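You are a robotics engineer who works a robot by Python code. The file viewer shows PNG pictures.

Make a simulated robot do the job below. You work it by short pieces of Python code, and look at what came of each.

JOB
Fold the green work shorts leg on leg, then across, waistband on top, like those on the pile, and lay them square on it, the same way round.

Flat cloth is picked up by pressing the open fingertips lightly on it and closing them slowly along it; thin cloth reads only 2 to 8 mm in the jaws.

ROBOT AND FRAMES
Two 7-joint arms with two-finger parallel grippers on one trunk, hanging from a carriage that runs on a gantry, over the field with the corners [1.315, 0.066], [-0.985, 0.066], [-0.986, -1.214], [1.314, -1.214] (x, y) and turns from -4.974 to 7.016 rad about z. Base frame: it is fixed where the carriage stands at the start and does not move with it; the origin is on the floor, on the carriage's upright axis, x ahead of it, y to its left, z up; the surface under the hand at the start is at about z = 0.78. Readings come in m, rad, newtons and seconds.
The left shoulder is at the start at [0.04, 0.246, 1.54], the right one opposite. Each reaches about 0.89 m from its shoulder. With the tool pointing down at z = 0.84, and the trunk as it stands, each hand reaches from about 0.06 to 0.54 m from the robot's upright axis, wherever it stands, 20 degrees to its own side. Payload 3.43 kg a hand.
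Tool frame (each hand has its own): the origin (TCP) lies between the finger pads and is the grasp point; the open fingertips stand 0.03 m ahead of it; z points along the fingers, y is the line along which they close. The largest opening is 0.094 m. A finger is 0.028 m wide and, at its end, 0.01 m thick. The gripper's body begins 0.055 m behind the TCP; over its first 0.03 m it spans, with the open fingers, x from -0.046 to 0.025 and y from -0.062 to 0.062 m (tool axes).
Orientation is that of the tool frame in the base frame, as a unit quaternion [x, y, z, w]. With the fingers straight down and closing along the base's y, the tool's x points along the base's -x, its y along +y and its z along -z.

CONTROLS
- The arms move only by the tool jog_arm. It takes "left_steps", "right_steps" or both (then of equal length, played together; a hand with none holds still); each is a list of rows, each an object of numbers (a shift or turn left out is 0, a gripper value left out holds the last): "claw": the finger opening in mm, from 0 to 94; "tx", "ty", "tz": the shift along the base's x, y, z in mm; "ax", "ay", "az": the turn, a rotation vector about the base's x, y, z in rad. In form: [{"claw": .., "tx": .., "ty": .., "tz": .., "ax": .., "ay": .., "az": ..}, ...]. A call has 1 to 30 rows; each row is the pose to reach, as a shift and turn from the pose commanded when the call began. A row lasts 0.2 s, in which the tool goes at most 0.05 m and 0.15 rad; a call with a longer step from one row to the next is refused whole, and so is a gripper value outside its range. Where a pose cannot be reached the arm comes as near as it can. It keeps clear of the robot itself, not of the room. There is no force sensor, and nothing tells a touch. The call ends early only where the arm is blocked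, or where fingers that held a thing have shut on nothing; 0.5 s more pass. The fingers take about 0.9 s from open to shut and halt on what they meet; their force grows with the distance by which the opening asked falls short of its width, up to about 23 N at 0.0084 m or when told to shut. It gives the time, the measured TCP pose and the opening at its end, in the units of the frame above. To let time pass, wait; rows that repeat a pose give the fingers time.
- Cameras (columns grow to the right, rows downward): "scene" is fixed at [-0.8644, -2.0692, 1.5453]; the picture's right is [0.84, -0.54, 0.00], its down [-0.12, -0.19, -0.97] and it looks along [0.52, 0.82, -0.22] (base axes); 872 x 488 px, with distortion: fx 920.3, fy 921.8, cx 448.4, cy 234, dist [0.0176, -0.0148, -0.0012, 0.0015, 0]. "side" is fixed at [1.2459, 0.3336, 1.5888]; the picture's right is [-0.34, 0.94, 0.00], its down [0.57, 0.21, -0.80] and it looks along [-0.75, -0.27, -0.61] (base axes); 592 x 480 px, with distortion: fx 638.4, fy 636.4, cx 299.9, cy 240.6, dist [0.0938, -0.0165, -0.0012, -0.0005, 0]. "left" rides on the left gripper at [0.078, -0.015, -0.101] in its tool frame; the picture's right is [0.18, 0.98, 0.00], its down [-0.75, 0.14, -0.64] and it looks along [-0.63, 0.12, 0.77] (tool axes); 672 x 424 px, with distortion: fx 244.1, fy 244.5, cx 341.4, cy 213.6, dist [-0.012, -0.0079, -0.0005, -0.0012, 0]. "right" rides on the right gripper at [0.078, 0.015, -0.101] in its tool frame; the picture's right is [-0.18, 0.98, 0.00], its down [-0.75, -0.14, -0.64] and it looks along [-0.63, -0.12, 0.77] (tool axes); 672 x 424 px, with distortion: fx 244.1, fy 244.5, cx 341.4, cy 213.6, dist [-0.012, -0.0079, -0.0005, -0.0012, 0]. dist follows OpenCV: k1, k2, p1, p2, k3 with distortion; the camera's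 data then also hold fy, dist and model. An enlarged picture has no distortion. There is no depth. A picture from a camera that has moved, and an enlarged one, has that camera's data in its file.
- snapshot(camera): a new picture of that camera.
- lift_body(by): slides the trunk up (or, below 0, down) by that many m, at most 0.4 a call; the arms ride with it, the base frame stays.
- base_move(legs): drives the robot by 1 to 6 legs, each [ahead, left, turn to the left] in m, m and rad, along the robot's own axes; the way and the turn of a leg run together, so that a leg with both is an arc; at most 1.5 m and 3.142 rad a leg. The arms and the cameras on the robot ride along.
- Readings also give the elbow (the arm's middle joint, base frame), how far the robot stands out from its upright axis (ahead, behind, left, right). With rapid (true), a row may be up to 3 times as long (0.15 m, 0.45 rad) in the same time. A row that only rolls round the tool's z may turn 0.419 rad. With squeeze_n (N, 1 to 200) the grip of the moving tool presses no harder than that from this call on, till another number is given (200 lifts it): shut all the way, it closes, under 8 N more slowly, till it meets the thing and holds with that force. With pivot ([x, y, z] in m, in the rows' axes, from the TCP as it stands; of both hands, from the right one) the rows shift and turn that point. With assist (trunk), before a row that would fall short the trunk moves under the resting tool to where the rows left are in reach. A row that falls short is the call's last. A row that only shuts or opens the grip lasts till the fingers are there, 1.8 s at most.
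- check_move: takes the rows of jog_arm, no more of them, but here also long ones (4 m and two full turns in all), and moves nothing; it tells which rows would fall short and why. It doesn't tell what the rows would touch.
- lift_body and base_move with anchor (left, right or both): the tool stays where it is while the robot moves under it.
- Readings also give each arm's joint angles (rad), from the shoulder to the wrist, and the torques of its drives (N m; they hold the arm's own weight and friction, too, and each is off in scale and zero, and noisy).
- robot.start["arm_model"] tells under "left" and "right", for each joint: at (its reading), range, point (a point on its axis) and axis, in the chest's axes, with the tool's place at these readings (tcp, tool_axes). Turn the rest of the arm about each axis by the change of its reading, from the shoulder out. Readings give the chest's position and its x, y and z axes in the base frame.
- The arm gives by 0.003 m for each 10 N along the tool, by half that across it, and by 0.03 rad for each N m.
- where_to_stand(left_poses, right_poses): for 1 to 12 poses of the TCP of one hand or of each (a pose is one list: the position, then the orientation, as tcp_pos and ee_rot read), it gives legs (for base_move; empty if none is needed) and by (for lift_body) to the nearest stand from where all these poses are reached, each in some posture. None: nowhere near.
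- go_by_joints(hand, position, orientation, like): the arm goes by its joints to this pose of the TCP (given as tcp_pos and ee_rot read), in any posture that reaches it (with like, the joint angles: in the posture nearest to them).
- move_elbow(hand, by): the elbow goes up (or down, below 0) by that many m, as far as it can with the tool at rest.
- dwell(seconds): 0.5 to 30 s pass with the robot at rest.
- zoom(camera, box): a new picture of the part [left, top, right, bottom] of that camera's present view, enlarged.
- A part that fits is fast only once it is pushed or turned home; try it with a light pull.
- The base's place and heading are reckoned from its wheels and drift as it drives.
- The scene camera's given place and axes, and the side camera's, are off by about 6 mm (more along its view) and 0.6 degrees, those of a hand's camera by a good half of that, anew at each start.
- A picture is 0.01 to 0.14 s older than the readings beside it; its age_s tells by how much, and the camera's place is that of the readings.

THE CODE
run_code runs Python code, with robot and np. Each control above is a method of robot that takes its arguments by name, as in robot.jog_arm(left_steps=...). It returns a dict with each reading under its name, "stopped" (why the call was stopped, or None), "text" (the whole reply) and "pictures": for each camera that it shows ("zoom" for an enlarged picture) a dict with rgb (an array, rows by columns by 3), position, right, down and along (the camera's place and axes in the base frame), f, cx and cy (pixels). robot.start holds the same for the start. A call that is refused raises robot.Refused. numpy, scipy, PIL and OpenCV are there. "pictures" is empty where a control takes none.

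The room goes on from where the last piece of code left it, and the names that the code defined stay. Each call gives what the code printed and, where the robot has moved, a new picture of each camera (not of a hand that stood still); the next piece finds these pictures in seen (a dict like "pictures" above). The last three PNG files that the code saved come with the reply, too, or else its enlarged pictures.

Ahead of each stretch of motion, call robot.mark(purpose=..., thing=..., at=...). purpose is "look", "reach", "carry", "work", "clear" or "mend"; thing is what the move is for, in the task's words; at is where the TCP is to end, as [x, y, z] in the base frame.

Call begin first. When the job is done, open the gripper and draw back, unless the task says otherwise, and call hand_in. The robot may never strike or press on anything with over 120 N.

Request:
begin()

```text
The code runs in /workdir/runs/start0.
time: 0.0
left_tcp_pos: [0.4832, 0.2704, 1.0352]
left_ee_rot: [0.0, 1.0, 0.0, 0.0]
left_width: 0.0941
left_joint angles: [0.15, 0.014, 0.038, 1.55, 0.058, -1.702, -0.096]
left_joint torques: [19.64, 1.15, -1.42, 5.26, -0.35, -0.02, 0.01]
left_elbow: [0.122, 0.252, 1.209]
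right_tcp_pos: [0.5397, -0.1426, 1.0948]
right_ee_rot: [0.0, 1.0, 0.0, -0.001]
right_width: 0.0941
right_joint angles: [0.363, -0.068, -0.208, 1.426, 0.049, -1.796, 0.171]
right_joint torques: [17.06, -3.23, -0.15, 7.85, -0.04, -0.07, 0.15]
right_elbow: [0.189, -0.217, 1.235]
trunk travel left (down, up): [-0.693, 0.088]
robot x, y, heading: [0.003, 0.0026, -0.001]
stands out: [0.59, 0.09, 0.33, 0.31]
chest position: [0.0, 0.0, 1.5397]
chest axes: [[1.0, 0.0, 0.0], [0.0, 1.0, 0.0], [0.0, 0.0, 1.0]]
at 0 s; pictures: scene, right, left, side
```

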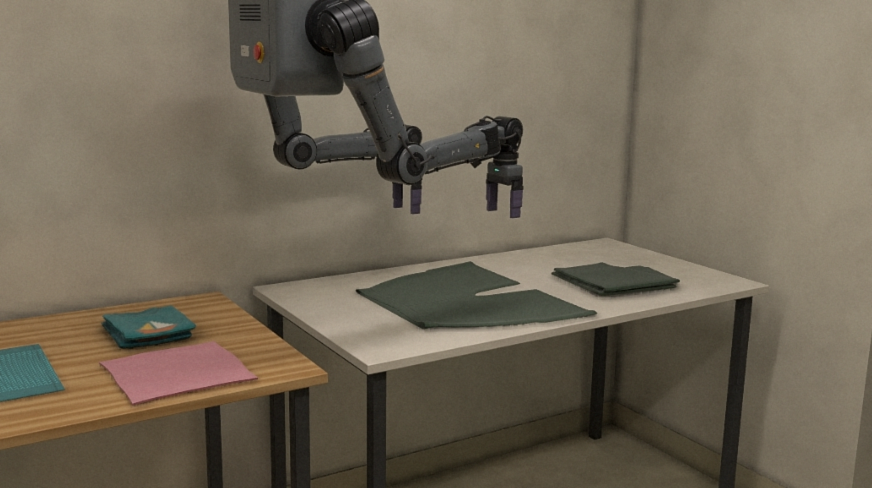

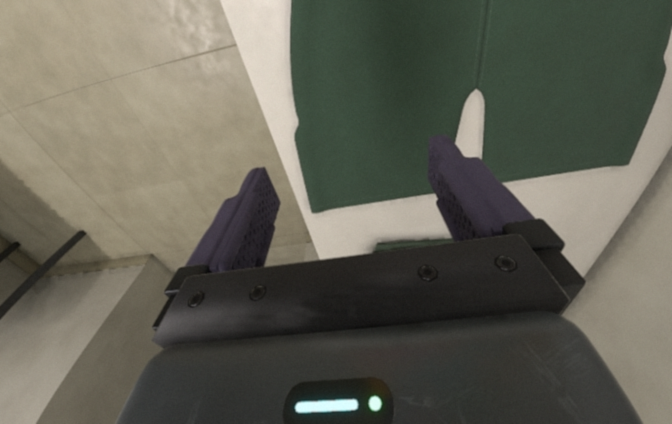

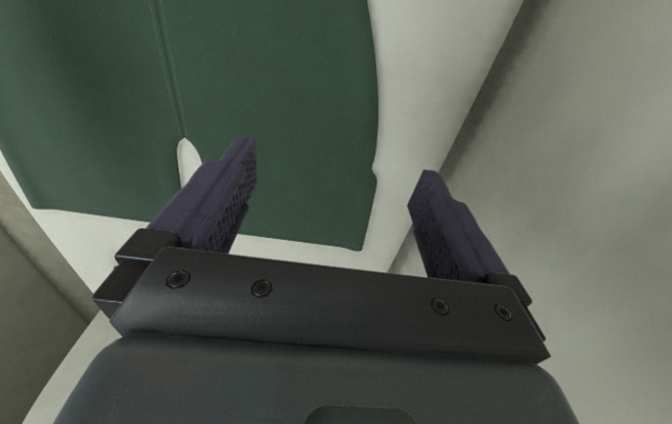

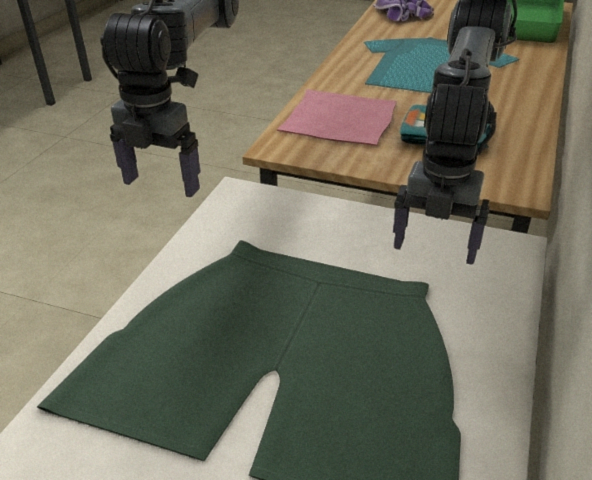

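```python
import numpy as np, cv2
from PIL import Image
print(robot.start.keys())
for k,v in robot.start['pictures'].items():
    print(k,{a:(b if a!='rgb' else b.shape) for a,b in v.items()})
z=robot.zoom(camera='scene',box=[540,240,700,320])
Zp=z['pictures']['zoom']
print({a:(b if a!='rgb' else b.shape) for a,b in Zp.items()})
z2=robot.zoom(camera='scene',box=[340,230,620,360])
Zs=z2['pictures']['zoom']
print(robot.start['arm_model'])
```

```text
dict_keys(['stopped', 'text', 'time', 'left_tcp_pos', 'left_ee_rot', 'left_width', 'left_joint angles', 'left_joint torques', 'left_elbow', 'right_tcp_pos', 'right_ee_rot', 'right_width', 'right_joint angles', 'right_joint torques', 'right_elbow', 'trunk travel left (down, up)', 'robot x, y, heading', 'stands out', 'chest position', 'chest axes', 'pictures', 'arm_model'])
scene {'position': array([-0.8644, -2.0692,  1.5453]), 'right': array([ 0.8427, -0.5385,  0.    ]), 'down': array([-0.1199, -0.1876, -0.9749]), 'along': array([ 0.5249,  0.8215, -0.2226]), 'f': 920.3, 'cx': 448.4, 'cy': 234.0, 'fy': 921.8, 'dist': array([ 0.0176, -0.0148, -0.0012,  0.0015,  0.    ]), 'model': 'radial', 'age_s': 0.121, 'rgb': (488, 872, 3)}
right {'position': array([ 0.4613, -0.1282,  1.1959]), 'right': array([ 1.831e-01,  9.831e-01, -3.000e-04]), 'down': array([ 0.754 , -0.1402,  0.6417]), 'along': array([ 0.6308, -0.1177, -0.767 ]), 'f': 244.1, 'cx': 341.4, 'cy': 213.6, 'fy': 244.5, 'dist': array([-0.012 , -0.0079, -0.0005, -0.0012,  0.    ]), 'model': 'radial', 'age_s': 0.118, 'rgb': (424, 672, 3)}
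left {'position': array([0.4051, 0.2563, 1.1355]), 'right': array([-1.854e-01,  9.827e-01,  7.000e-04]), 'down': array([0.7534, 0.1417, 0.6422]), 'along': array([ 0.6309,  0.1196, -0.7665]), 'f': 244.1, 'cx': 341.4, 'cy': 213.6, 'fy': 244.5, 'dist': array([-0.012 , -0.0079, -0.0005, -0.0012,  0.    ]), 'model': 'radial', 'age_s': 0.12, 'rgb': (424, 672, 3)}
side {'position': array([1.2459, 0.3336, 1.5888]), 'right': array([-0.3404,  0.9403,  0.    ]), 'down': array([ 0.5699,  0.2063, -0.7954]), 'along': array([-0.7479, -0.2707, -0.606 ]), 'f': 638.4, 'cx': 299.9, 'cy': 240.6, 'fy': 636.4, 'dist': array([ 0.0938, -0.0165, -0.0012, -0.0005,  0.    ]), 'model': 'radial', 'age_s': 0.111, 'rgb': (480, 592, 3)}
{'position': array([-0.8644, -2.0692,  1.5453]), 'right': array([ 0.8427, -0.5385,  0.    ]), 'down': array([-0.1199, -0.1876, -0.9749]), 'along': array([ 0.5249,  0.8215, -0.2226]), 'f': 5033.2, 'cx': -500.7, 'cy': -7.6, 'age_s': 0.121, 'rgb': (487, 872, 3)}
{'left': {'at': [0.15027, 0.01326, 0.0377, 1.54985, 0.05672, -1.70135, -0.09529], 'range': [[-1.15192, 2.96706], [-0.40143, 2.56563], [-2.56563, 2.56563], [0.03491, 2.51327], [-1.46608, 1.46608], [-2.00713, 2.00713], [-3.00197, 3.00197]], 'point': [[0.04, 0.1732, 0.0], [0.04, 0.2462, 0.0], [0.0552, 0.2475, -0.1005], [0.1216, 0.2518, -0.3302], [0.4061, 0.263, -0.3246], [0.4832, 0.2704, -0.3145], [0.4832, 0.2704, -0.3695]], 'axis': [[0.0, -1.0, 0.0], [0.9887, 0.0, 0.1497], [-0.1497, -0.0132, 0.9886], [0.0393, -0.9992, -0.0074], [-0.1291, -0.0124, 0.9916], [0.0955, -0.9954, 0.0], [0.0005, 0.0, 1.0]], 'slides': [False, False, False, False, False, False, False], 'tcp': [0.4832, 0.2704, -0.5045], 'tool_axes': [[-1.0, -0.0002, 0.0005], [-0.0002, 1.0, 0.0], [-0.0005, 0.0, -1.0]]}, 'right': {'at': [0.36338, -0.06772, -0.20735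, 1.42558, 0.04887, -1.79629, 0.17017], 'range': [[-1.15192, 2.96706], [-0.40143, 2.56563], [-2.56563, 2.56563], [0.03491, 2.51327], [-1.46608, 1.46608], [-2.00713, 2.00713], [-3.00197, 3.00197]], 'point': [[0.04, -0.1732, 0.0], [0.04, -0.2462, 0.0], [0.076, -0.2393, -0.0948], [0.1886, -0.2168, -0.3046], [0.4647, -0.1554, -0.2723], [0.5398, -0.1425, -0.2549], [0.5398, -0.1425, -0.3099]], 'axis': [[0.0, -1.0, 0.0], [-0.9347, 0.0, -0.3554], [0.3546, 0.0676, -0.9326], [0.216, -0.9763, 0.0113], [0.2193, 0.0372, -0.975], [0.1693, -0.9856, 0.0005], [-0.001, -0.0007, -1.0]], 'slides': [False, False, False, False, False, False, False], 'tcp': [0.5396, -0.1426, -0.4449], 'tool_axes': [[-1.0, 0.0001, 0.001], [0.0001, 1.0, -0.0007], [-0.001, -0.0007, -1.0]]}}
at 0 s; pictures: 002_zoom.png, 003_zoom.png
```

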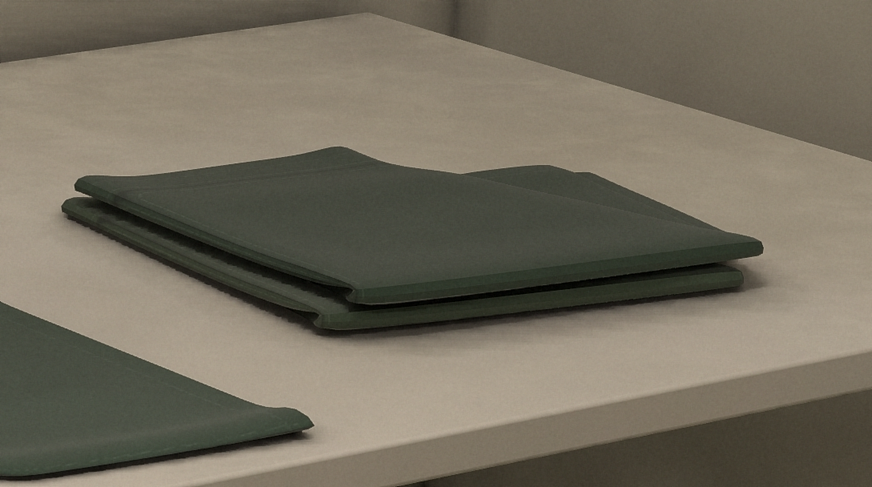

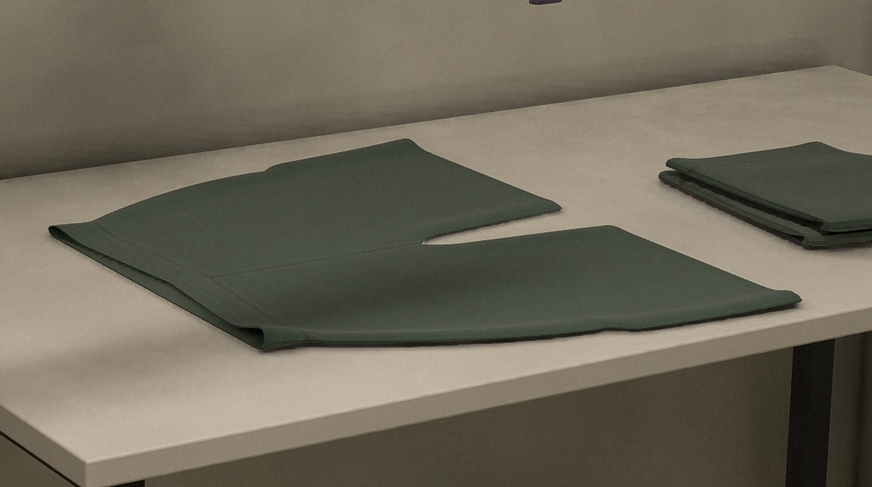

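```python
def proj(cam,P):
    P=np.atleast_2d(np.asarray(P,float))
    d=P-cam['position']
    x=d@cam['right']; y=d@cam['down']; z=d@cam['along']
    x=x/z; y=y/z
    if 'dist' in cam and cam['dist'] is not None:
        k1,k2,p1,p2,k3=cam['dist']
        r2=x*x+y*y
        rad=1+k1*r2+k2*r2*r2+k3*r2**3
        xd=x*rad+2*p1*x*y+p2*(r2+2*x*x)
        yd=y*rad+p1*(r2+2*y*y)+2*p2*x*y
        bad=(r2>4.0)
        x,y=np.where(bad,1e3,xd),yd
    u=cam['f']*x+cam['cx']; v=cam.get('fy',cam['f'])*y+cam['cy']
    u=np.where(z>0,u,-1e4)
    return np.stack([u,v],-1)
def ray(cam,uv):
    u,v=uv
    if 'dist' in cam and cam['dist'] is not None:
        K=np.array([[cam['f'],0,cam['cx']],[0,cam.get('fy',cam['f']),cam['cy']],[0,0,1]])
        p=cv2.undistortPointsIter(np.array([[[u,v]]],float),K,np.array(cam['dist'],float),None,None,(3,50,1e-9))[0,0]
    else:
        p=[(u-cam['cx'])/cam['f'],(v-cam['cy'])/cam.get('fy',cam['f'])]
    d=p[0]*cam['right']+p[1]*cam['down']+cam['along']
    return d/np.linalg.norm(d)
def back(cam,uv,z):
    d=ray(cam,uv); t=(z-cam['position'][2])/d[2]
    return cam['position']+t*d
def tri(obs):
    A=np.zeros((3,3));b=np.zeros(3)
    for cam,uv in obs:
        d=ray(cam,uv);M=np.eye(3)-np.outer(d,d);A+=M;b+=M@cam['position']
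    P=np.linalg.solve(A,b)
    return P,[float(np.linalg.norm(np.cross(P-c['position'],ray(c,uv)))) for c,uv in obs]
def top(cam,x0,x1,y0,y1,z,res=0.001,grid=0.05,gain=1.0):
    # picture: x to the right, y up
    xs=np.arange(x0,x1,res); ys=np.arange(y1,y0,-res)
    X,Y=np.meshgrid(xs,ys)
    uv=proj(cam,np.stack([X.ravel(),Y.ravel(),np.full(X.size,z)],-1)).reshape(X.shape+(2,)).astype(np.float32)
    im=cv2.remap(np.ascontiguousarray(cam['rgb']),uv[...,0],uv[...,1],cv2.INTER_CUBIC)
    im=np.clip(im.astype(float)*gain,0,255).astype(np.uint8)
    if grid:
        ov=im.copy()
        for gx in np.arange(np.ceil(x0/grid)*grid,x1,grid):
            c=int(round((gx-x0)/res)); cv2.line(ov,(c,0),(c,im.shape[0]),(255,255,0),1)
        for gy in np.arange(np.ceil(y0/grid)*grid,y1,grid):
            r=int(round((y1-gy)/res)); cv2.line(ov,(0,r),(im.shape[1],r),(255,255,0),1)
        im=cv2.addWeighted(ov,0.25,im,0.75,0)
        for gx in np.arange(np.ceil(x0/grid)*grid,x1,grid):
            c=int(round((gx-x0)/res)); cv2.putText(im,'%.2f'%gx,(c+2,12),cv2.FONT_HERSHEY_SIMPLEX,0.35,(255,0,0),1)
        for gy in np.arange(np.ceil(y0/grid)*grid,y1,grid):
            r=int(round((y1-gy)/res)); cv2.putText(im,'%.2f'%gy,(2,r-2),cv2.FONT_HERSHEY_SIMPLEX,0.35,(255,0,0),1)
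    return im
def save(im,name): Image.fromarray(im).save(name)
S0=robot.start['pictures']
save(top(S0['side'],0.1,1.0,-0.35,0.55,0.785),'top_side.png')
save(top(S0['scene'],0.0,1.5,-0.35,0.55,0.785,res=0.0012,gain=1.4),'top_scene.png')
a=top(S0['left'],0.3,1.2,-0.35,0.55,0.785,res=0.0013);b=top(S0['right'],0.3,1.2,-0.35,0.55,0.785,res=0.0013)
save(np.hstack([a,b]),'top_hands.png')
```

```text
at 0 s; pictures: top_side.png, top_scene.png, top_hands.png
```

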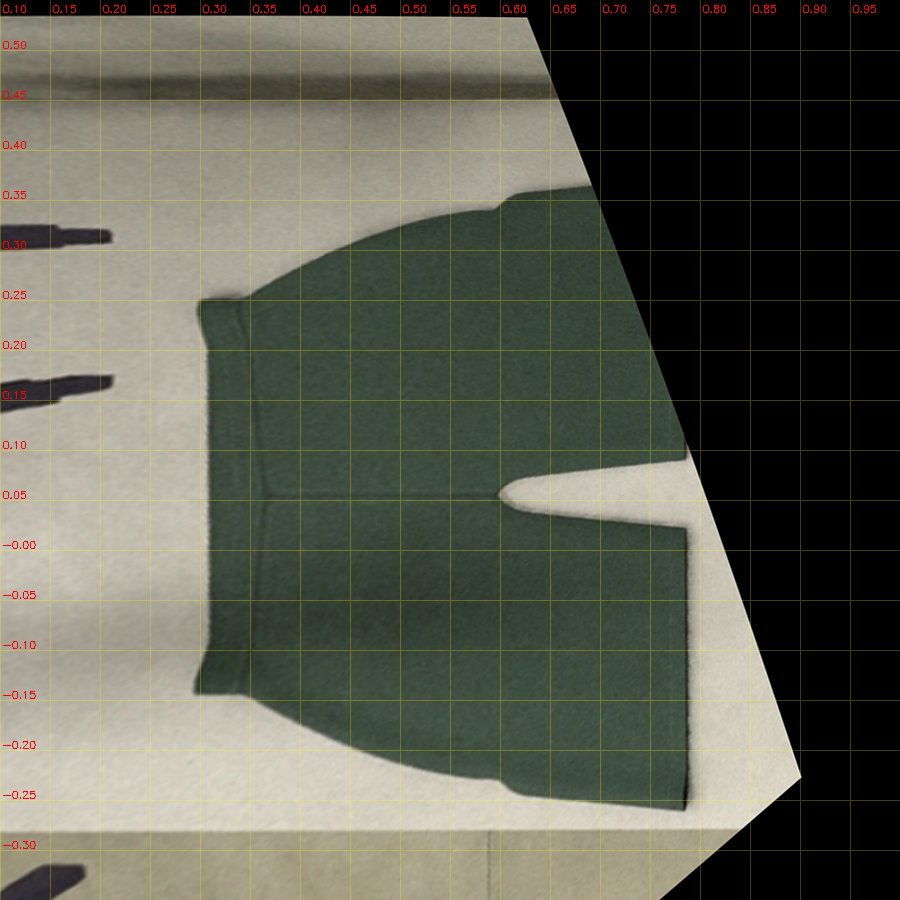

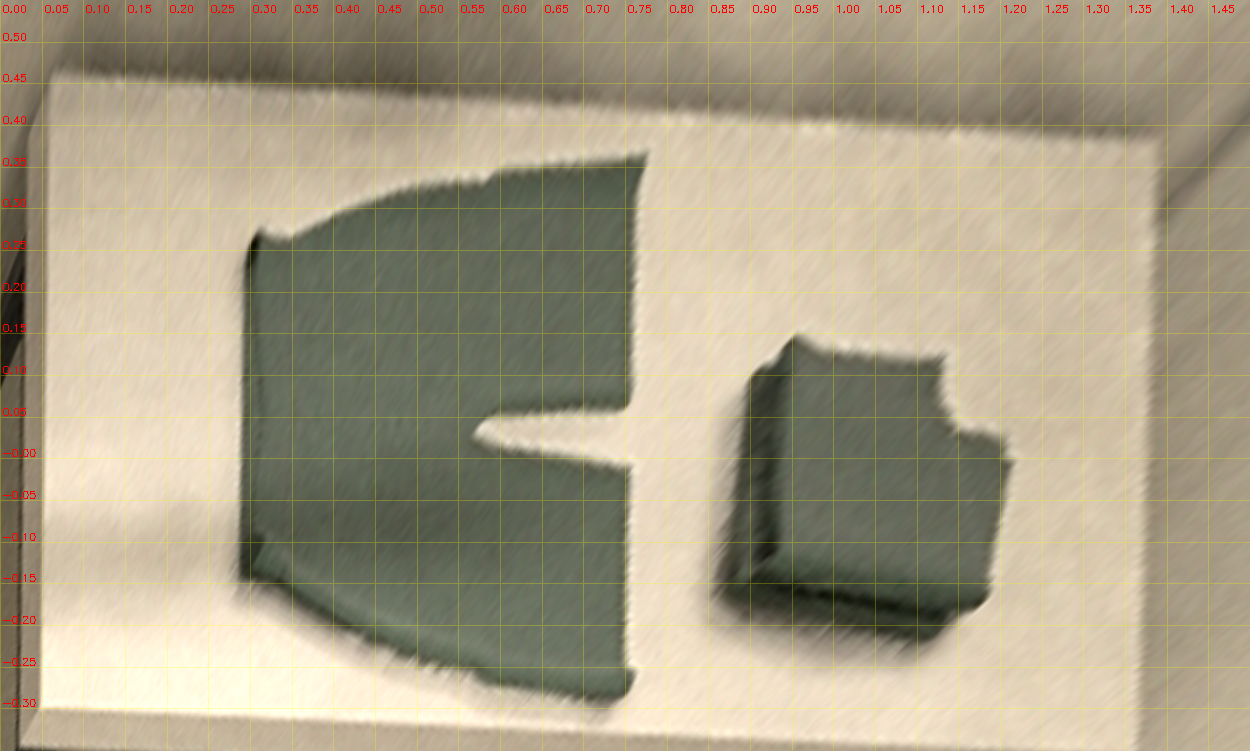

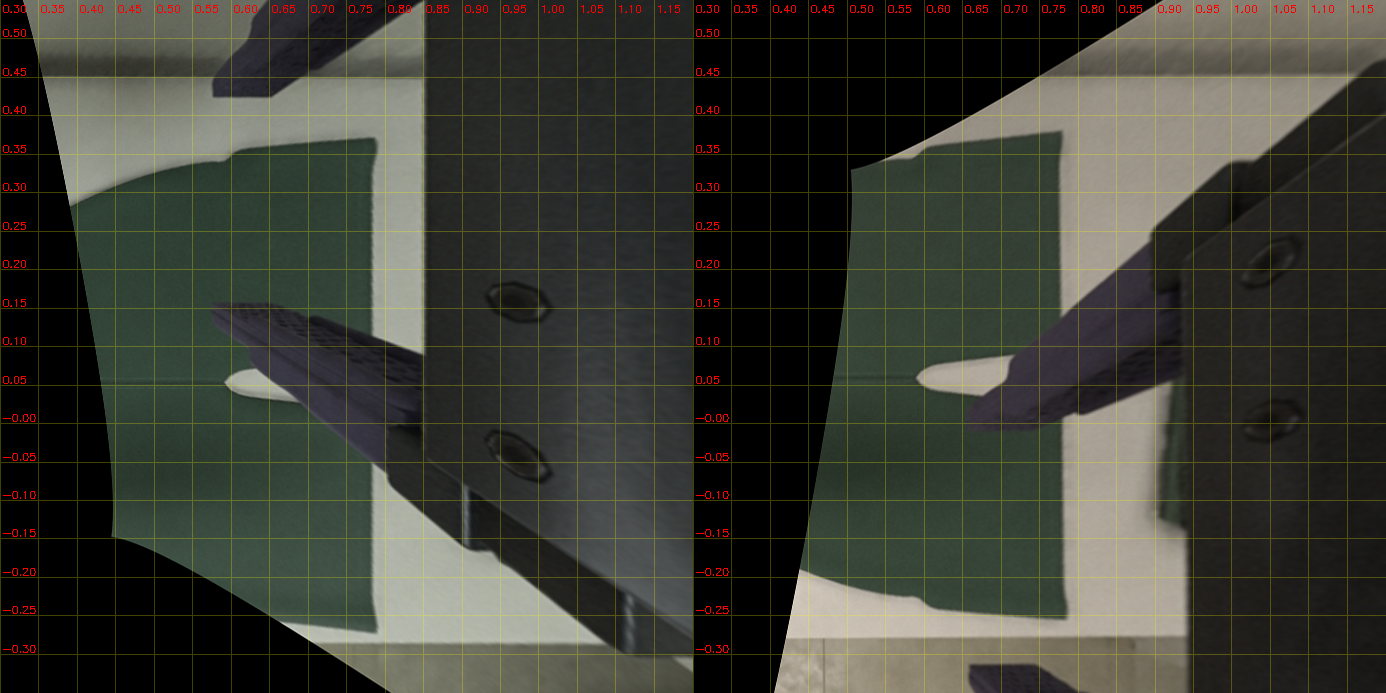

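```python
Za=robot.zoom(camera='scene',box=[545,250,625,300])['pictures']['zoom']
Zb=robot.zoom(camera='scene',box=[605,250,690,300])['pictures']['zoom']
Zc=robot.zoom(camera='scene',box=[545,245,690,310])['pictures']['zoom']
def enh(im,lo=10,hi=110):
    return np.clip((im.astype(float)-lo)/(hi-lo)*255,0,255).astype(np.uint8)
save(cv2.resize(enh(Za['rgb']),None,fx=1.5,fy=1.5,interpolation=cv2.INTER_CUBIC),'za.png');save(cv2.resize(enh(Zb['rgb']),None,fx=1.5,fy=1.5,interpolation=cv2.INTER_CUBIC),'zb.png');save(cv2.resize(enh(Zc['rgb']),None,fx=1.5,fy=1.5,interpolation=cv2.INTER_CUBIC),'zc.png')
```

```text
at 0 s; pictures: za.png, zb.png, zc.png
```

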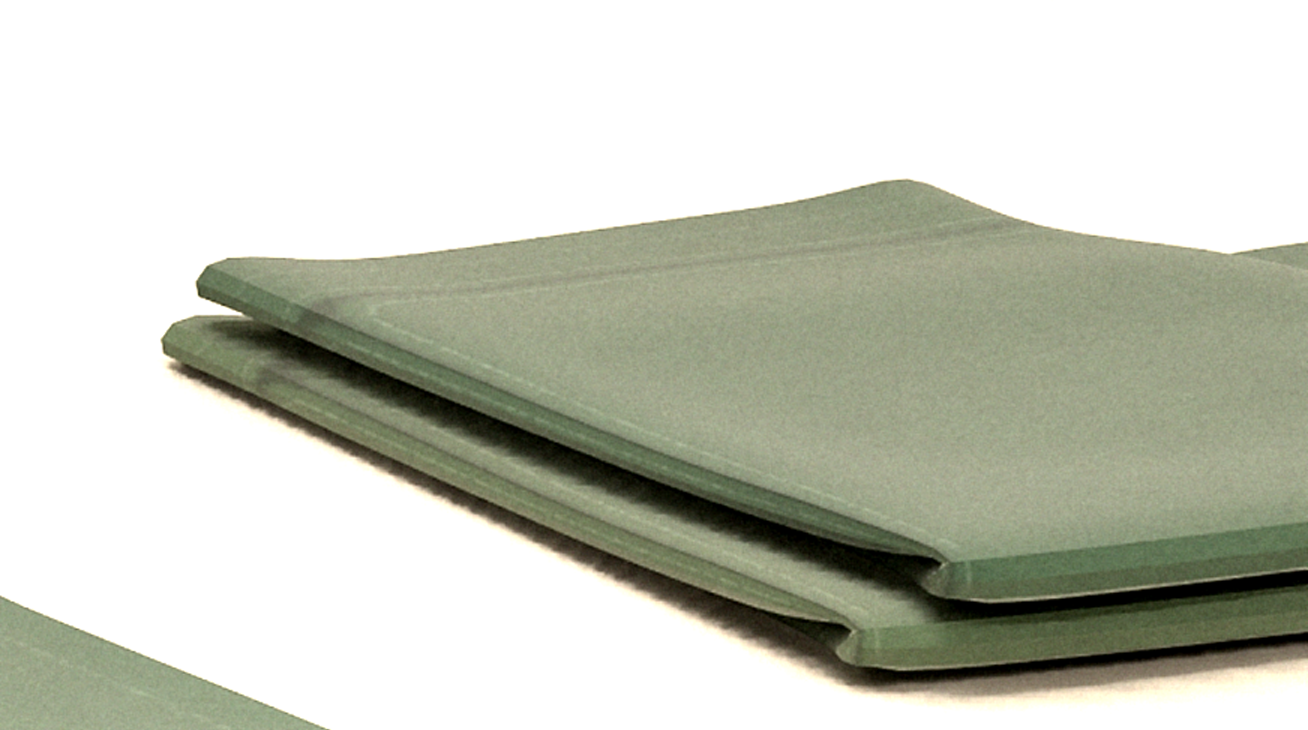

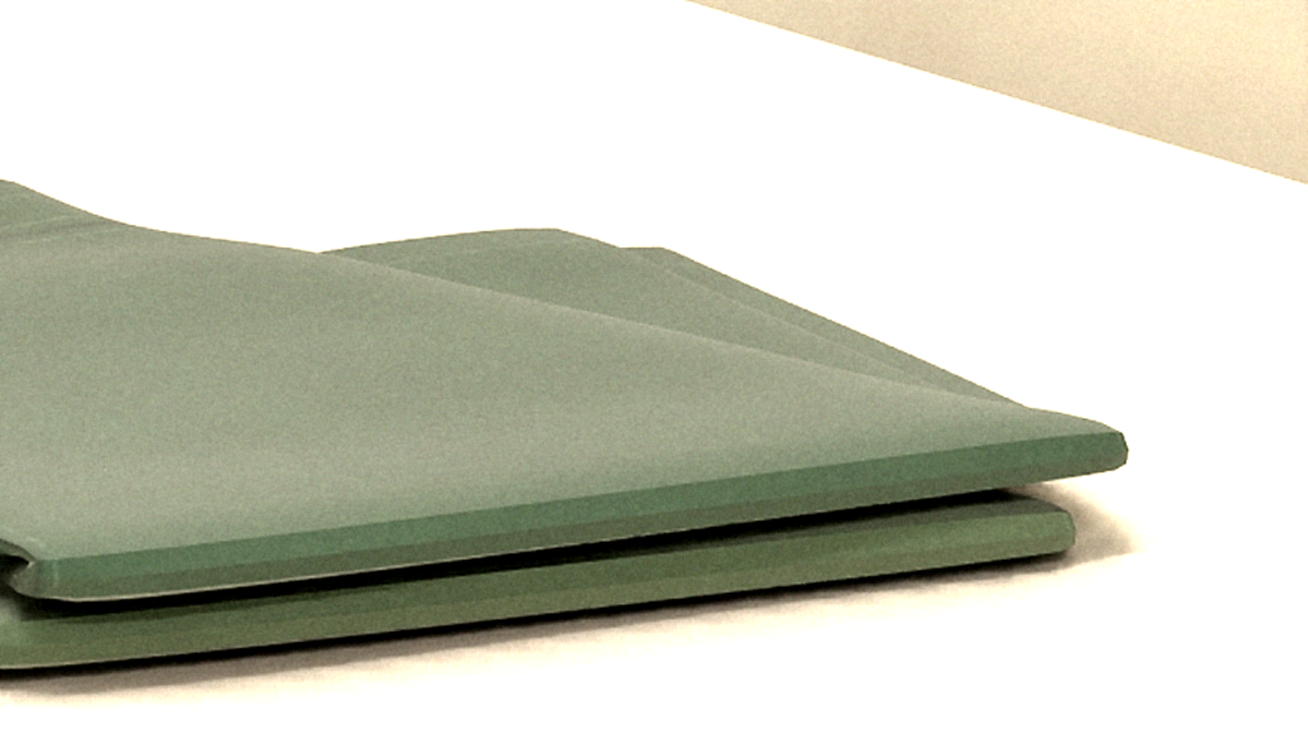

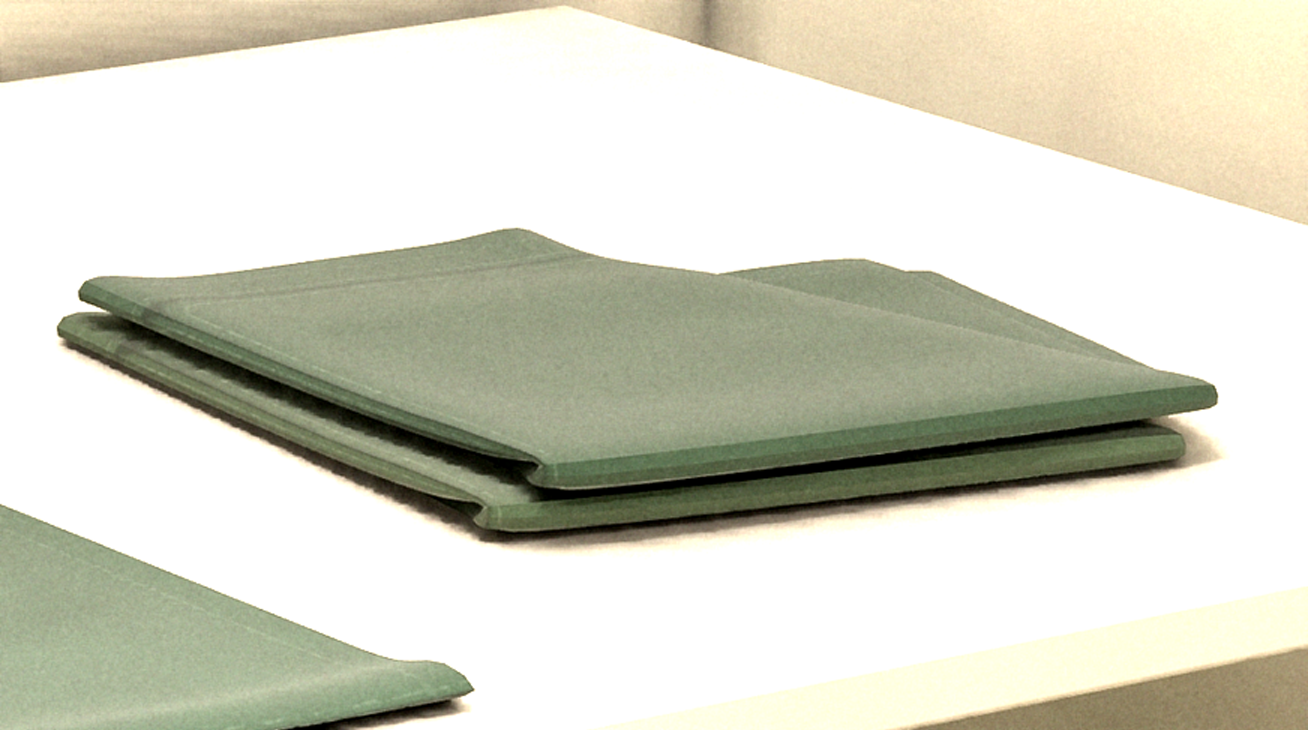

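```python
Z1=robot.zoom(camera='scene',box=[345,275,465,340])['pictures']['zoom']
Z2=robot.zoom(camera='scene',box=[450,250,610,335])['pictures']['zoom']
Z3=robot.zoom(camera='side',box=[210,220,470,400])['pictures']['zoom']
for n,Z in (('za',Z1),('zb',Z2),('zc',Z3)):
    save(cv2.resize(enh(Z['rgb'],5,150),None,fx=1.5,fy=1.5,interpolation=cv2.INTER_CUBIC),n+'.png')
```

```text
at 0 s; pictures: za.png, zb.png, zc.png
```

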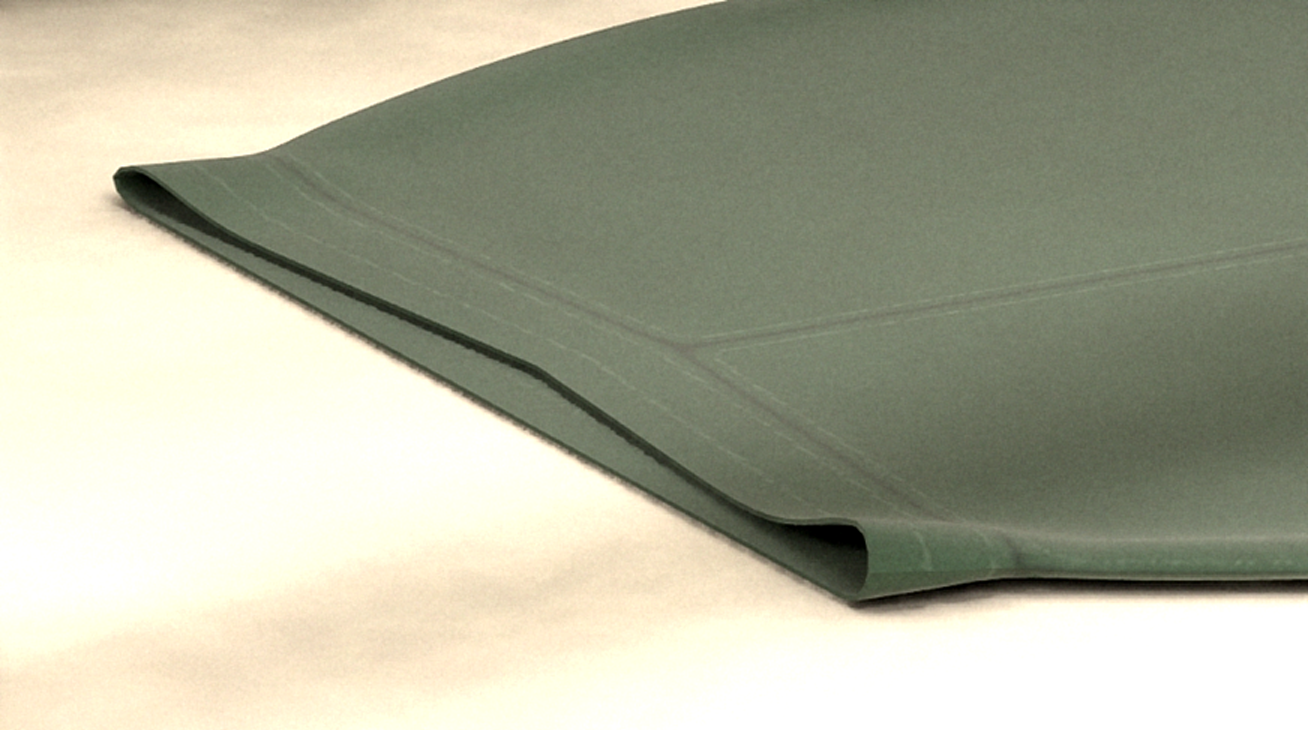

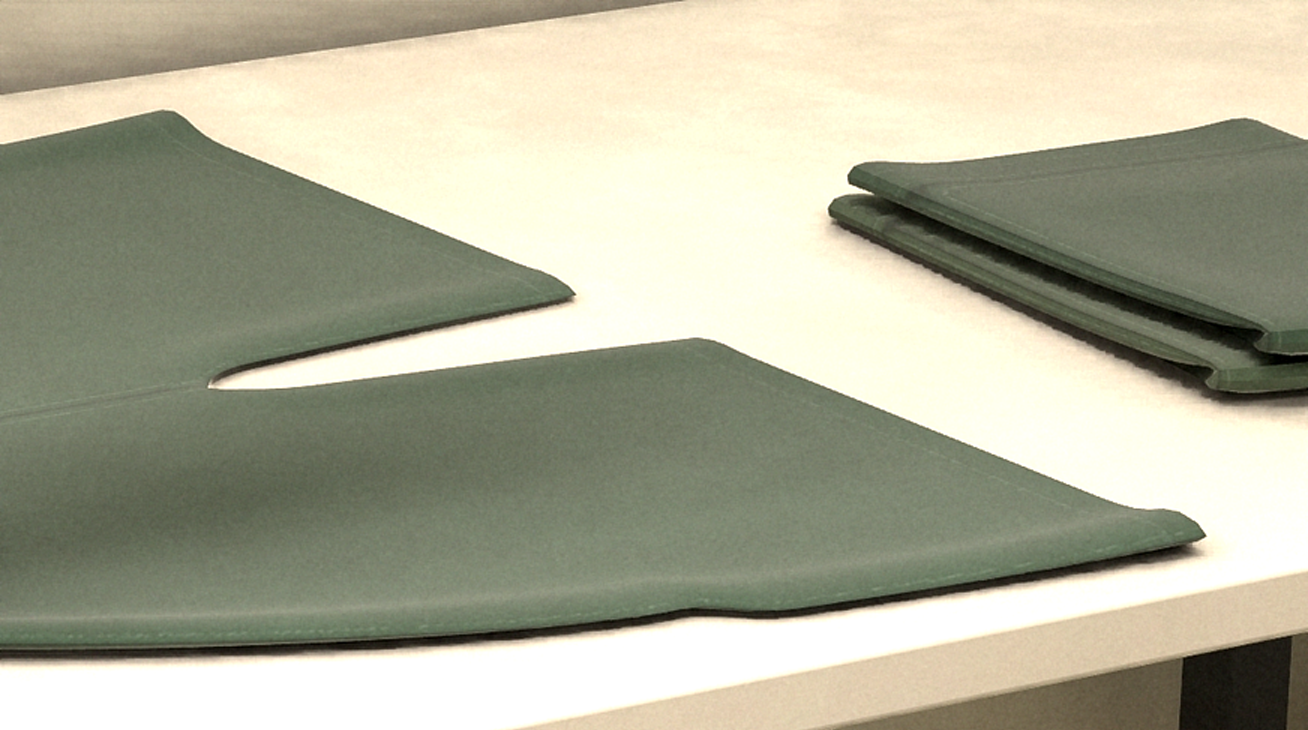

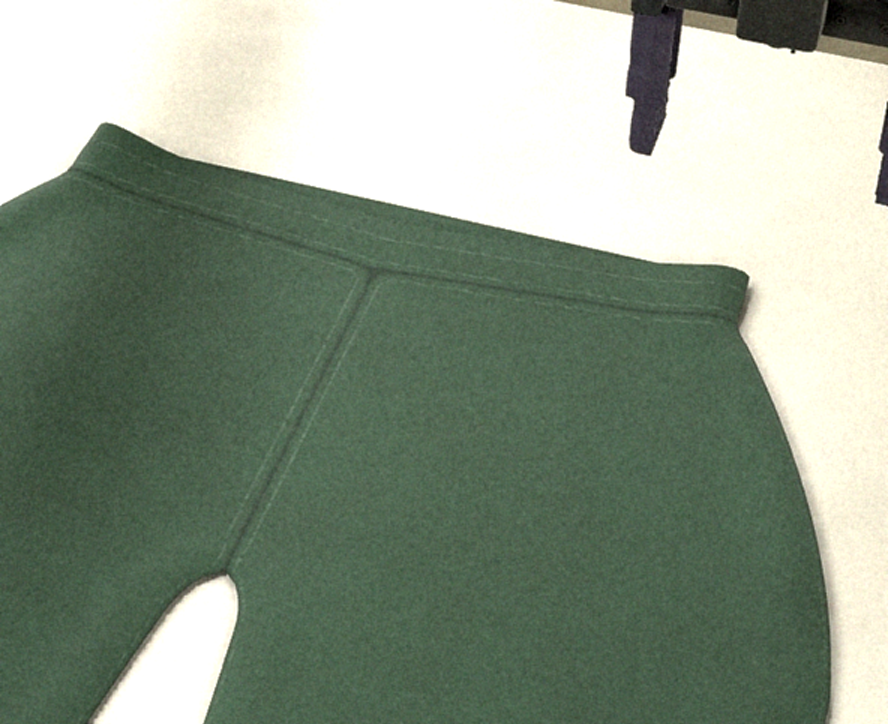

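```python
import time
from scipy.spatial.transform import Rotation as Rot
from scipy.optimize import least_squares
AM=robot.start['arm_model']
def fk(h,q,full=False):
    m=AM[h]; R=np.eye(3); t=np.zeros(3); pts=[]
    for i in range(7):
        p=np.array(m['point'][i]); a=np.array(m['axis'][i]); a=a/np.linalg.norm(a)
        pts.append(R@p+t)
        Ri=Rot.from_rotvec(a*(q[i]-m['at'][i])).as_matrix()
        t=R@(p-Ri@p)+t; R=R@Ri
    P=R@np.array(m['tcp'])+t; Rt=R@np.array(m['tool_axes']).T
    return (P,Rt,pts) if full else (P,Rt)
def ik(h,P,Rt,q0,w=0.01):
    lo,hi=np.array(AM[h]['range']).T
    q0=np.clip(q0,lo+0.051,hi-0.051)
    def f(q):
        p,r=fk(h,q)
        return np.r_[p-P,0.3*Rot.from_matrix(r@Rt.T).as_rotvec(),w*(q-q0)]
    s=least_squares(f,q0,bounds=(lo+0.05,hi-0.05))
    return s.x,np.linalg.norm(s.fun[:3]),np.linalg.norm(s.fun[3:6])/0.3
RD=Rot.from_quat([0,1,0,0])
def Rz(a): return Rot.from_rotvec([0,0,a])
def Rx(a): return Rot.from_rotvec([a,0,0])
def Ry(a): return Rot.from_rotvec([0,a,0])
def chest(Pw,Rw,st):
    x,y,hd,zc=st
    Ri=Rz(-hd)
    return Ri.apply(np.array(Pw)-[x,y,zc]),(Ri*Rw).as_matrix()
def trace(h,poses,st,q0=None):
    q=np.array(AM[h]['at']) if q0 is None else np.array(q0)
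    for P,R in poses:
        p,r=chest(P,R,st)
        q,e,er=ik(h,p,r,q); q,e,er=ik(h,p,r,q,0.003)
        print(h,np.round(P,3),np.round(q,2),round(e,4),round(er,3))
    return q
# fold 1: jaws close along base y; left keeps its start orientation (camera on -x side), right is turned by 180 deg (camera on +x side)
for st in [(0.54,-0.24,np.pi/2,1.42),(0.54,-0.22,np.pi/2,1.46)]:
  print(st)
  for h,x,r,R0 in (('left',0.325,0.185,RD),('right',0.76,0.305,Rz(np.pi)*RD)):
    poses=[]
    for s in np.linspace(0,1,6):
        poses.append(([x,0.055+r*np.cos(np.pi*s),0.812+0.85*r*np.sin(np.pi*s)],Rx(0.7*max(0,2*s-1))*R0))
    q0=np.array(AM[h]['at']); q0[6]=1.5 if h=='left' else -1.5
    trace(h,poses,st,q0)
```

```text
(0.54, -0.24, 1.5707963267948966, 1.42)
left [0.325 0.24  0.812] [ 1.32 -0.35  2.52  1.14  0.55  0.14  2.15] 0.0078 0.02
left [0.325 0.205 0.904] [ 1.55 -0.35  2.52  1.46  0.73  0.08  2.  ] 0.0398 0.116
left [0.325 0.112 0.962] [ 1.71 -0.35  2.52  1.95  0.87 -0.16  1.66] 0.0621 0.185
left [ 0.325 -0.002  0.962] [ 1.55 -0.35  2.52  2.39  1.1  -0.79  1.16] 0.0552 0.17
left [ 0.325 -0.095  0.904] [ 1.03 -0.35  2.52  2.2   1.42 -1.38  0.86] 0.0518 0.085
left [ 0.325 -0.13   0.812] [ 0.59 -0.35  2.52  1.68  1.42 -1.89  0.77] 0.0259 0.067
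right [0.76  0.36  0.812] [ 0.73 -0.03 -0.04  0.38 -0.01 -1.11 -1.52] 0.0 0.0
right [0.76  0.302 0.964] [ 0.34 -0.02 -0.05  1.44 -0.01 -1.78 -1.51] 0.0 0.0
right [0.76  0.149 1.059] [-0.1   0.01 -0.07  2.16  0.   -1.96 -1.5 ] 0.026 0.102
right [ 0.76  -0.039  1.059] [ 0.23  0.89 -1.35  2.46  1.42 -1.91 -1.56] 0.0555 0.071
right [ 0.76  -0.192  0.964] [-0.65  0.95 -1.41  2.43  1.42 -0.62 -1.46] 0.0 0.0
right [ 0.76  -0.25   0.812] [-0.61  0.69 -1.42  1.63  1.27 -0.22 -0.92] 0.0 0.0
(0.54, -0.22, 1.5707963267948966, 1.46)
left [0.325 0.24  0.812] [ 1.22 -0.35  2.52  1.09  0.48  0.1   2.17] 0.0024 0.006
left [0.325 0.205 0.904] [ 1.45 -0.35  2.52  1.42  0.69  0.02  2.01] 0.038 0.109
left [0.325 0.112 0.962] [ 1.59 -0.35  2.52  1.9   0.84 -0.25  1.68] 0.0611 0.183
left [ 0.325 -0.002  0.962] [ 1.4  -0.35  2.52  2.29  1.1  -0.87  1.2 ] 0.0557 0.177
left [ 0.325 -0.095  0.904] [ 0.87 -0.35  2.52  2.06  1.42 -1.5   0.86] 0.0445 0.096
left [ 0.325 -0.13   0.812] [ 0.5  -0.35  2.52  1.57  1.42 -1.93  0.73] 0.0232 0.09
right [0.76  0.36  0.812] [ 0.77 -0.03 -0.03  0.18 -0.   -0.95 -1.52] 0.0048 0.008
right [0.76  0.302 0.964] [ 0.88  0.49 -1.07  1.15 -1.42 -0.59  0.46] 0.0 0.0
right [0.76  0.149 1.059] [ 1.22  0.86 -1.59  2.05 -1.42 -0.34  1.17] 0.0 0.0
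right [ 0.76  -0.039  1.059] [ 0.99  0.91 -1.8   2.46 -1.42 -0.86  1.54] 0.038 0.033
right [ 0.76  -0.192  0.964] [ 0.52  0.68 -2.26  2.28 -1.31 -1.91  1.85] 0.0 0.0
right [ 0.76  -0.25   0.812] [ 0.24  0.2  -2.52  1.37 -1.4  -1.96  2.43] 0.0064 0.036
at 0 s; pictures: none, as the robot has not moved
```

```python
r=robot.where_to_stand(left_poses=[[0.325,0.225,0.812,0,1,0,0]],right_poses=[[0.76,0.35,0.812,1,0,0,0]])
print(r['text'])
for st,seq in [((0.54,-0.17,np.pi/2,1.46),[(0,0,0),(0.25,0.35,0.1),(0.55,0.7,0.25)]),]:
  for h,x,r_,R0 in (('left',0.325,0.15,RD),('right',0.76,0.27,Rz(np.pi)*RD)):
    poses=[([x,0.055+r_*(1-a),0.812+r_*b],Rx(t)*R0) for a,b,t in seq]
    q0=np.array(AM[h]['at']); q0[6]=-1.5
    trace(h,poses,st,q0)
st=(0.54,-0.37,np.pi/2,1.46)
for h,x,r_,R0,ys in (('left',0.325,0.15,RD,[(-0.04,0.11,0.5),(-0.095,0.02,0.8)]),('right',0.76,0.27,Rz(np.pi)*RD,[(-0.02,0.22,0.5),(-0.13,0.14,0.7),(-0.215,0.02,0.8)])):
    poses=[(np.array([x,y,0.785+z])+Rx(t).apply([0,0,0.03]),Rx(t)*R0) for y,z,t in ys]
    q0=np.array(AM[h]['at']); q0[6]=-1.5
    trace(h,poses,st,q0)
# wall line from the side camera: where wall meets floor / table gap
Zw=robot.zoom(camera='side',box=[472,150,592,400])
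```

```text
legs: [[0.15, 0.0629, 0.0], [0.0, 0.0, 1.047]]
by: -0.4
left [0.325 0.205 0.812] [-0.11  0.   -0.09  1.44  0.04 -1.33 -1.52] 0.0 0.0
left [0.325 0.167 0.864] [-0.31  0.04 -0.12  1.76  0.06 -1.35 -1.5 ] 0.0 0.0
left [0.325 0.122 0.917] [-0.54  0.13 -0.19  2.06  0.13 -1.26 -1.48] 0.0 0.0
right [0.76  0.325 0.812] [ 0.27 -0.02 -0.05  0.99  0.01 -1.26 -1.52] 0.0 0.0
right [0.76  0.258 0.907] [-0.07  0.01 -0.08  1.66  0.02 -1.49 -1.51] 0.0 0.0
right [0.76  0.176 1.001] [-0.38  0.09 -0.13  2.18  0.03 -1.55 -1.45] 0.0 0.0
left [ 0.325 -0.054  0.921] [-0.59  0.1  -0.19  2.05  0.2  -0.95 -1.56] 0.0 0.0
left [ 0.325 -0.117  0.826] [-0.71  0.12 -0.22  1.7   0.22 -0.18 -1.48] 0.0 0.0
right [ 0.76  -0.034  1.031] [-0.51  0.3  -0.26  2.33  0.25 -1.28 -1.43] 0.0 0.0
right [ 0.76  -0.149  0.948] [-0.92  0.34 -0.35  2.2   0.43 -0.53 -1.47] 0.0 0.0
right [ 0.76  -0.237  0.826] [-0.91  0.28 -0.4   1.7   0.43  0.01 -1.35] 0.0 0.0
at 0 s; pictures: scene, side, 011_zoom.png
```

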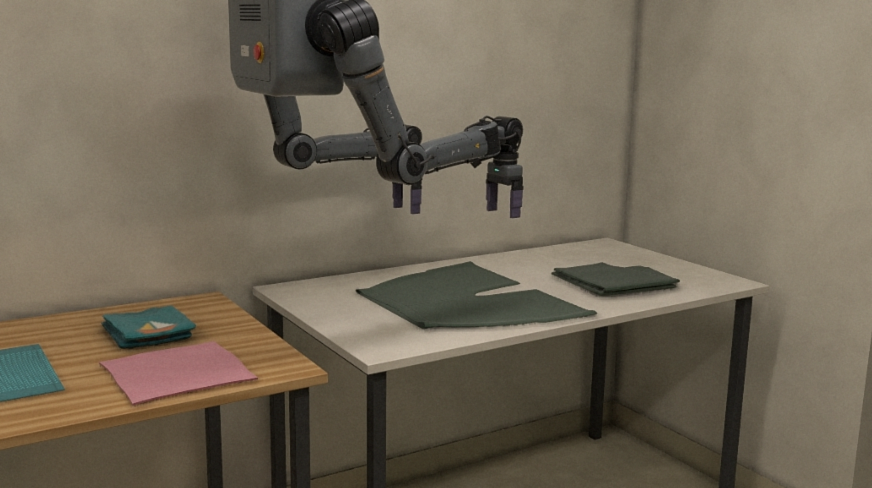

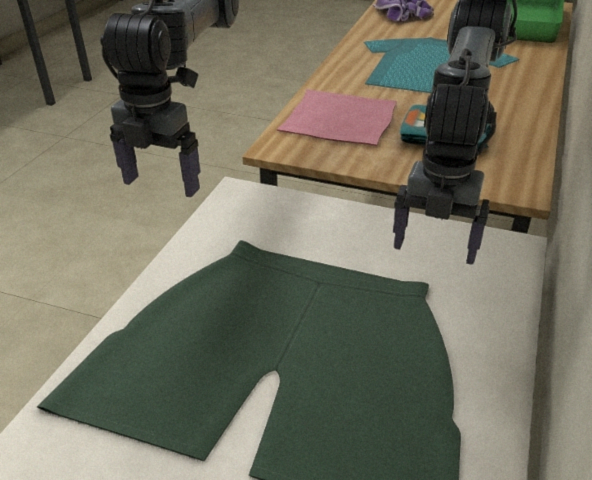

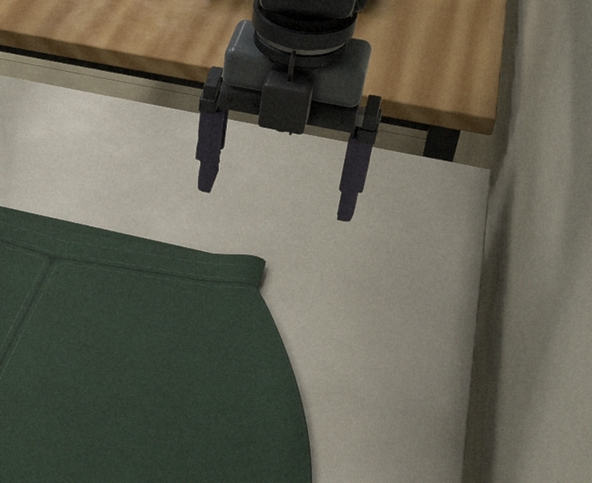

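```python
def pose(r,h): return np.array(r[h+'_tcp_pos'],float),Rot.from_quat(r[h+'_ee_rot']),float(r[h+'_width'])
def tipcorners(r,h):
    P,R,w=pose(r,h); out=[]
    for s in (-1,1):
        out.append([P+R.apply([x,s*(w/2+y),0.03]) for x,y in ((-0.014,0),(0.014,0),(0.014,0.01),(-0.014,0.01))])
    return np.array(out)
def overlay(Z,polys,scale=1.0,lo=0,hi=200,col=(255,0,0)):
    im=cv2.resize(enh(Z['rgb'],lo,hi),None,fx=scale,fy=scale,interpolation=cv2.INTER_CUBIC)
    for p in polys:
        uv=(proj(Z,p)+0.5)*scale-0.5
        cv2.polylines(im,[np.round(uv*16).astype(np.int32)],True,col,1,cv2.LINE_AA,4)
    return im
r0=robot.start
C_sc=robot.zoom(camera='scene',box=[385,150,535,234])['pictures']['zoom']
C_sL=robot.zoom(camera='side',box=[385,190,500,283])['pictures']['zoom']
C_sR=robot.zoom(camera='side',box=[100,120,215,213])['pictures']['zoom']
polys=list(tipcorners(r0,'left'))+list(tipcorners(r0,'right'))
save(overlay(C_sc,polys,1.5),'za.png')
save(np.hstack([overlay(C_sR,polys,1.2),overlay(C_sL,polys,1.2)]),'zb.png')
save(np.hstack([overlay(S0['left'],tipcorners(r0,'left'),2)[200:600,300:1100],overlay(S0['right'],tipcorners(r0,'right'),2)[200:600,300:1100]]),'zc.png')
```

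```text
at 0 s; pictures: za.png, zb.png, zc.png
```

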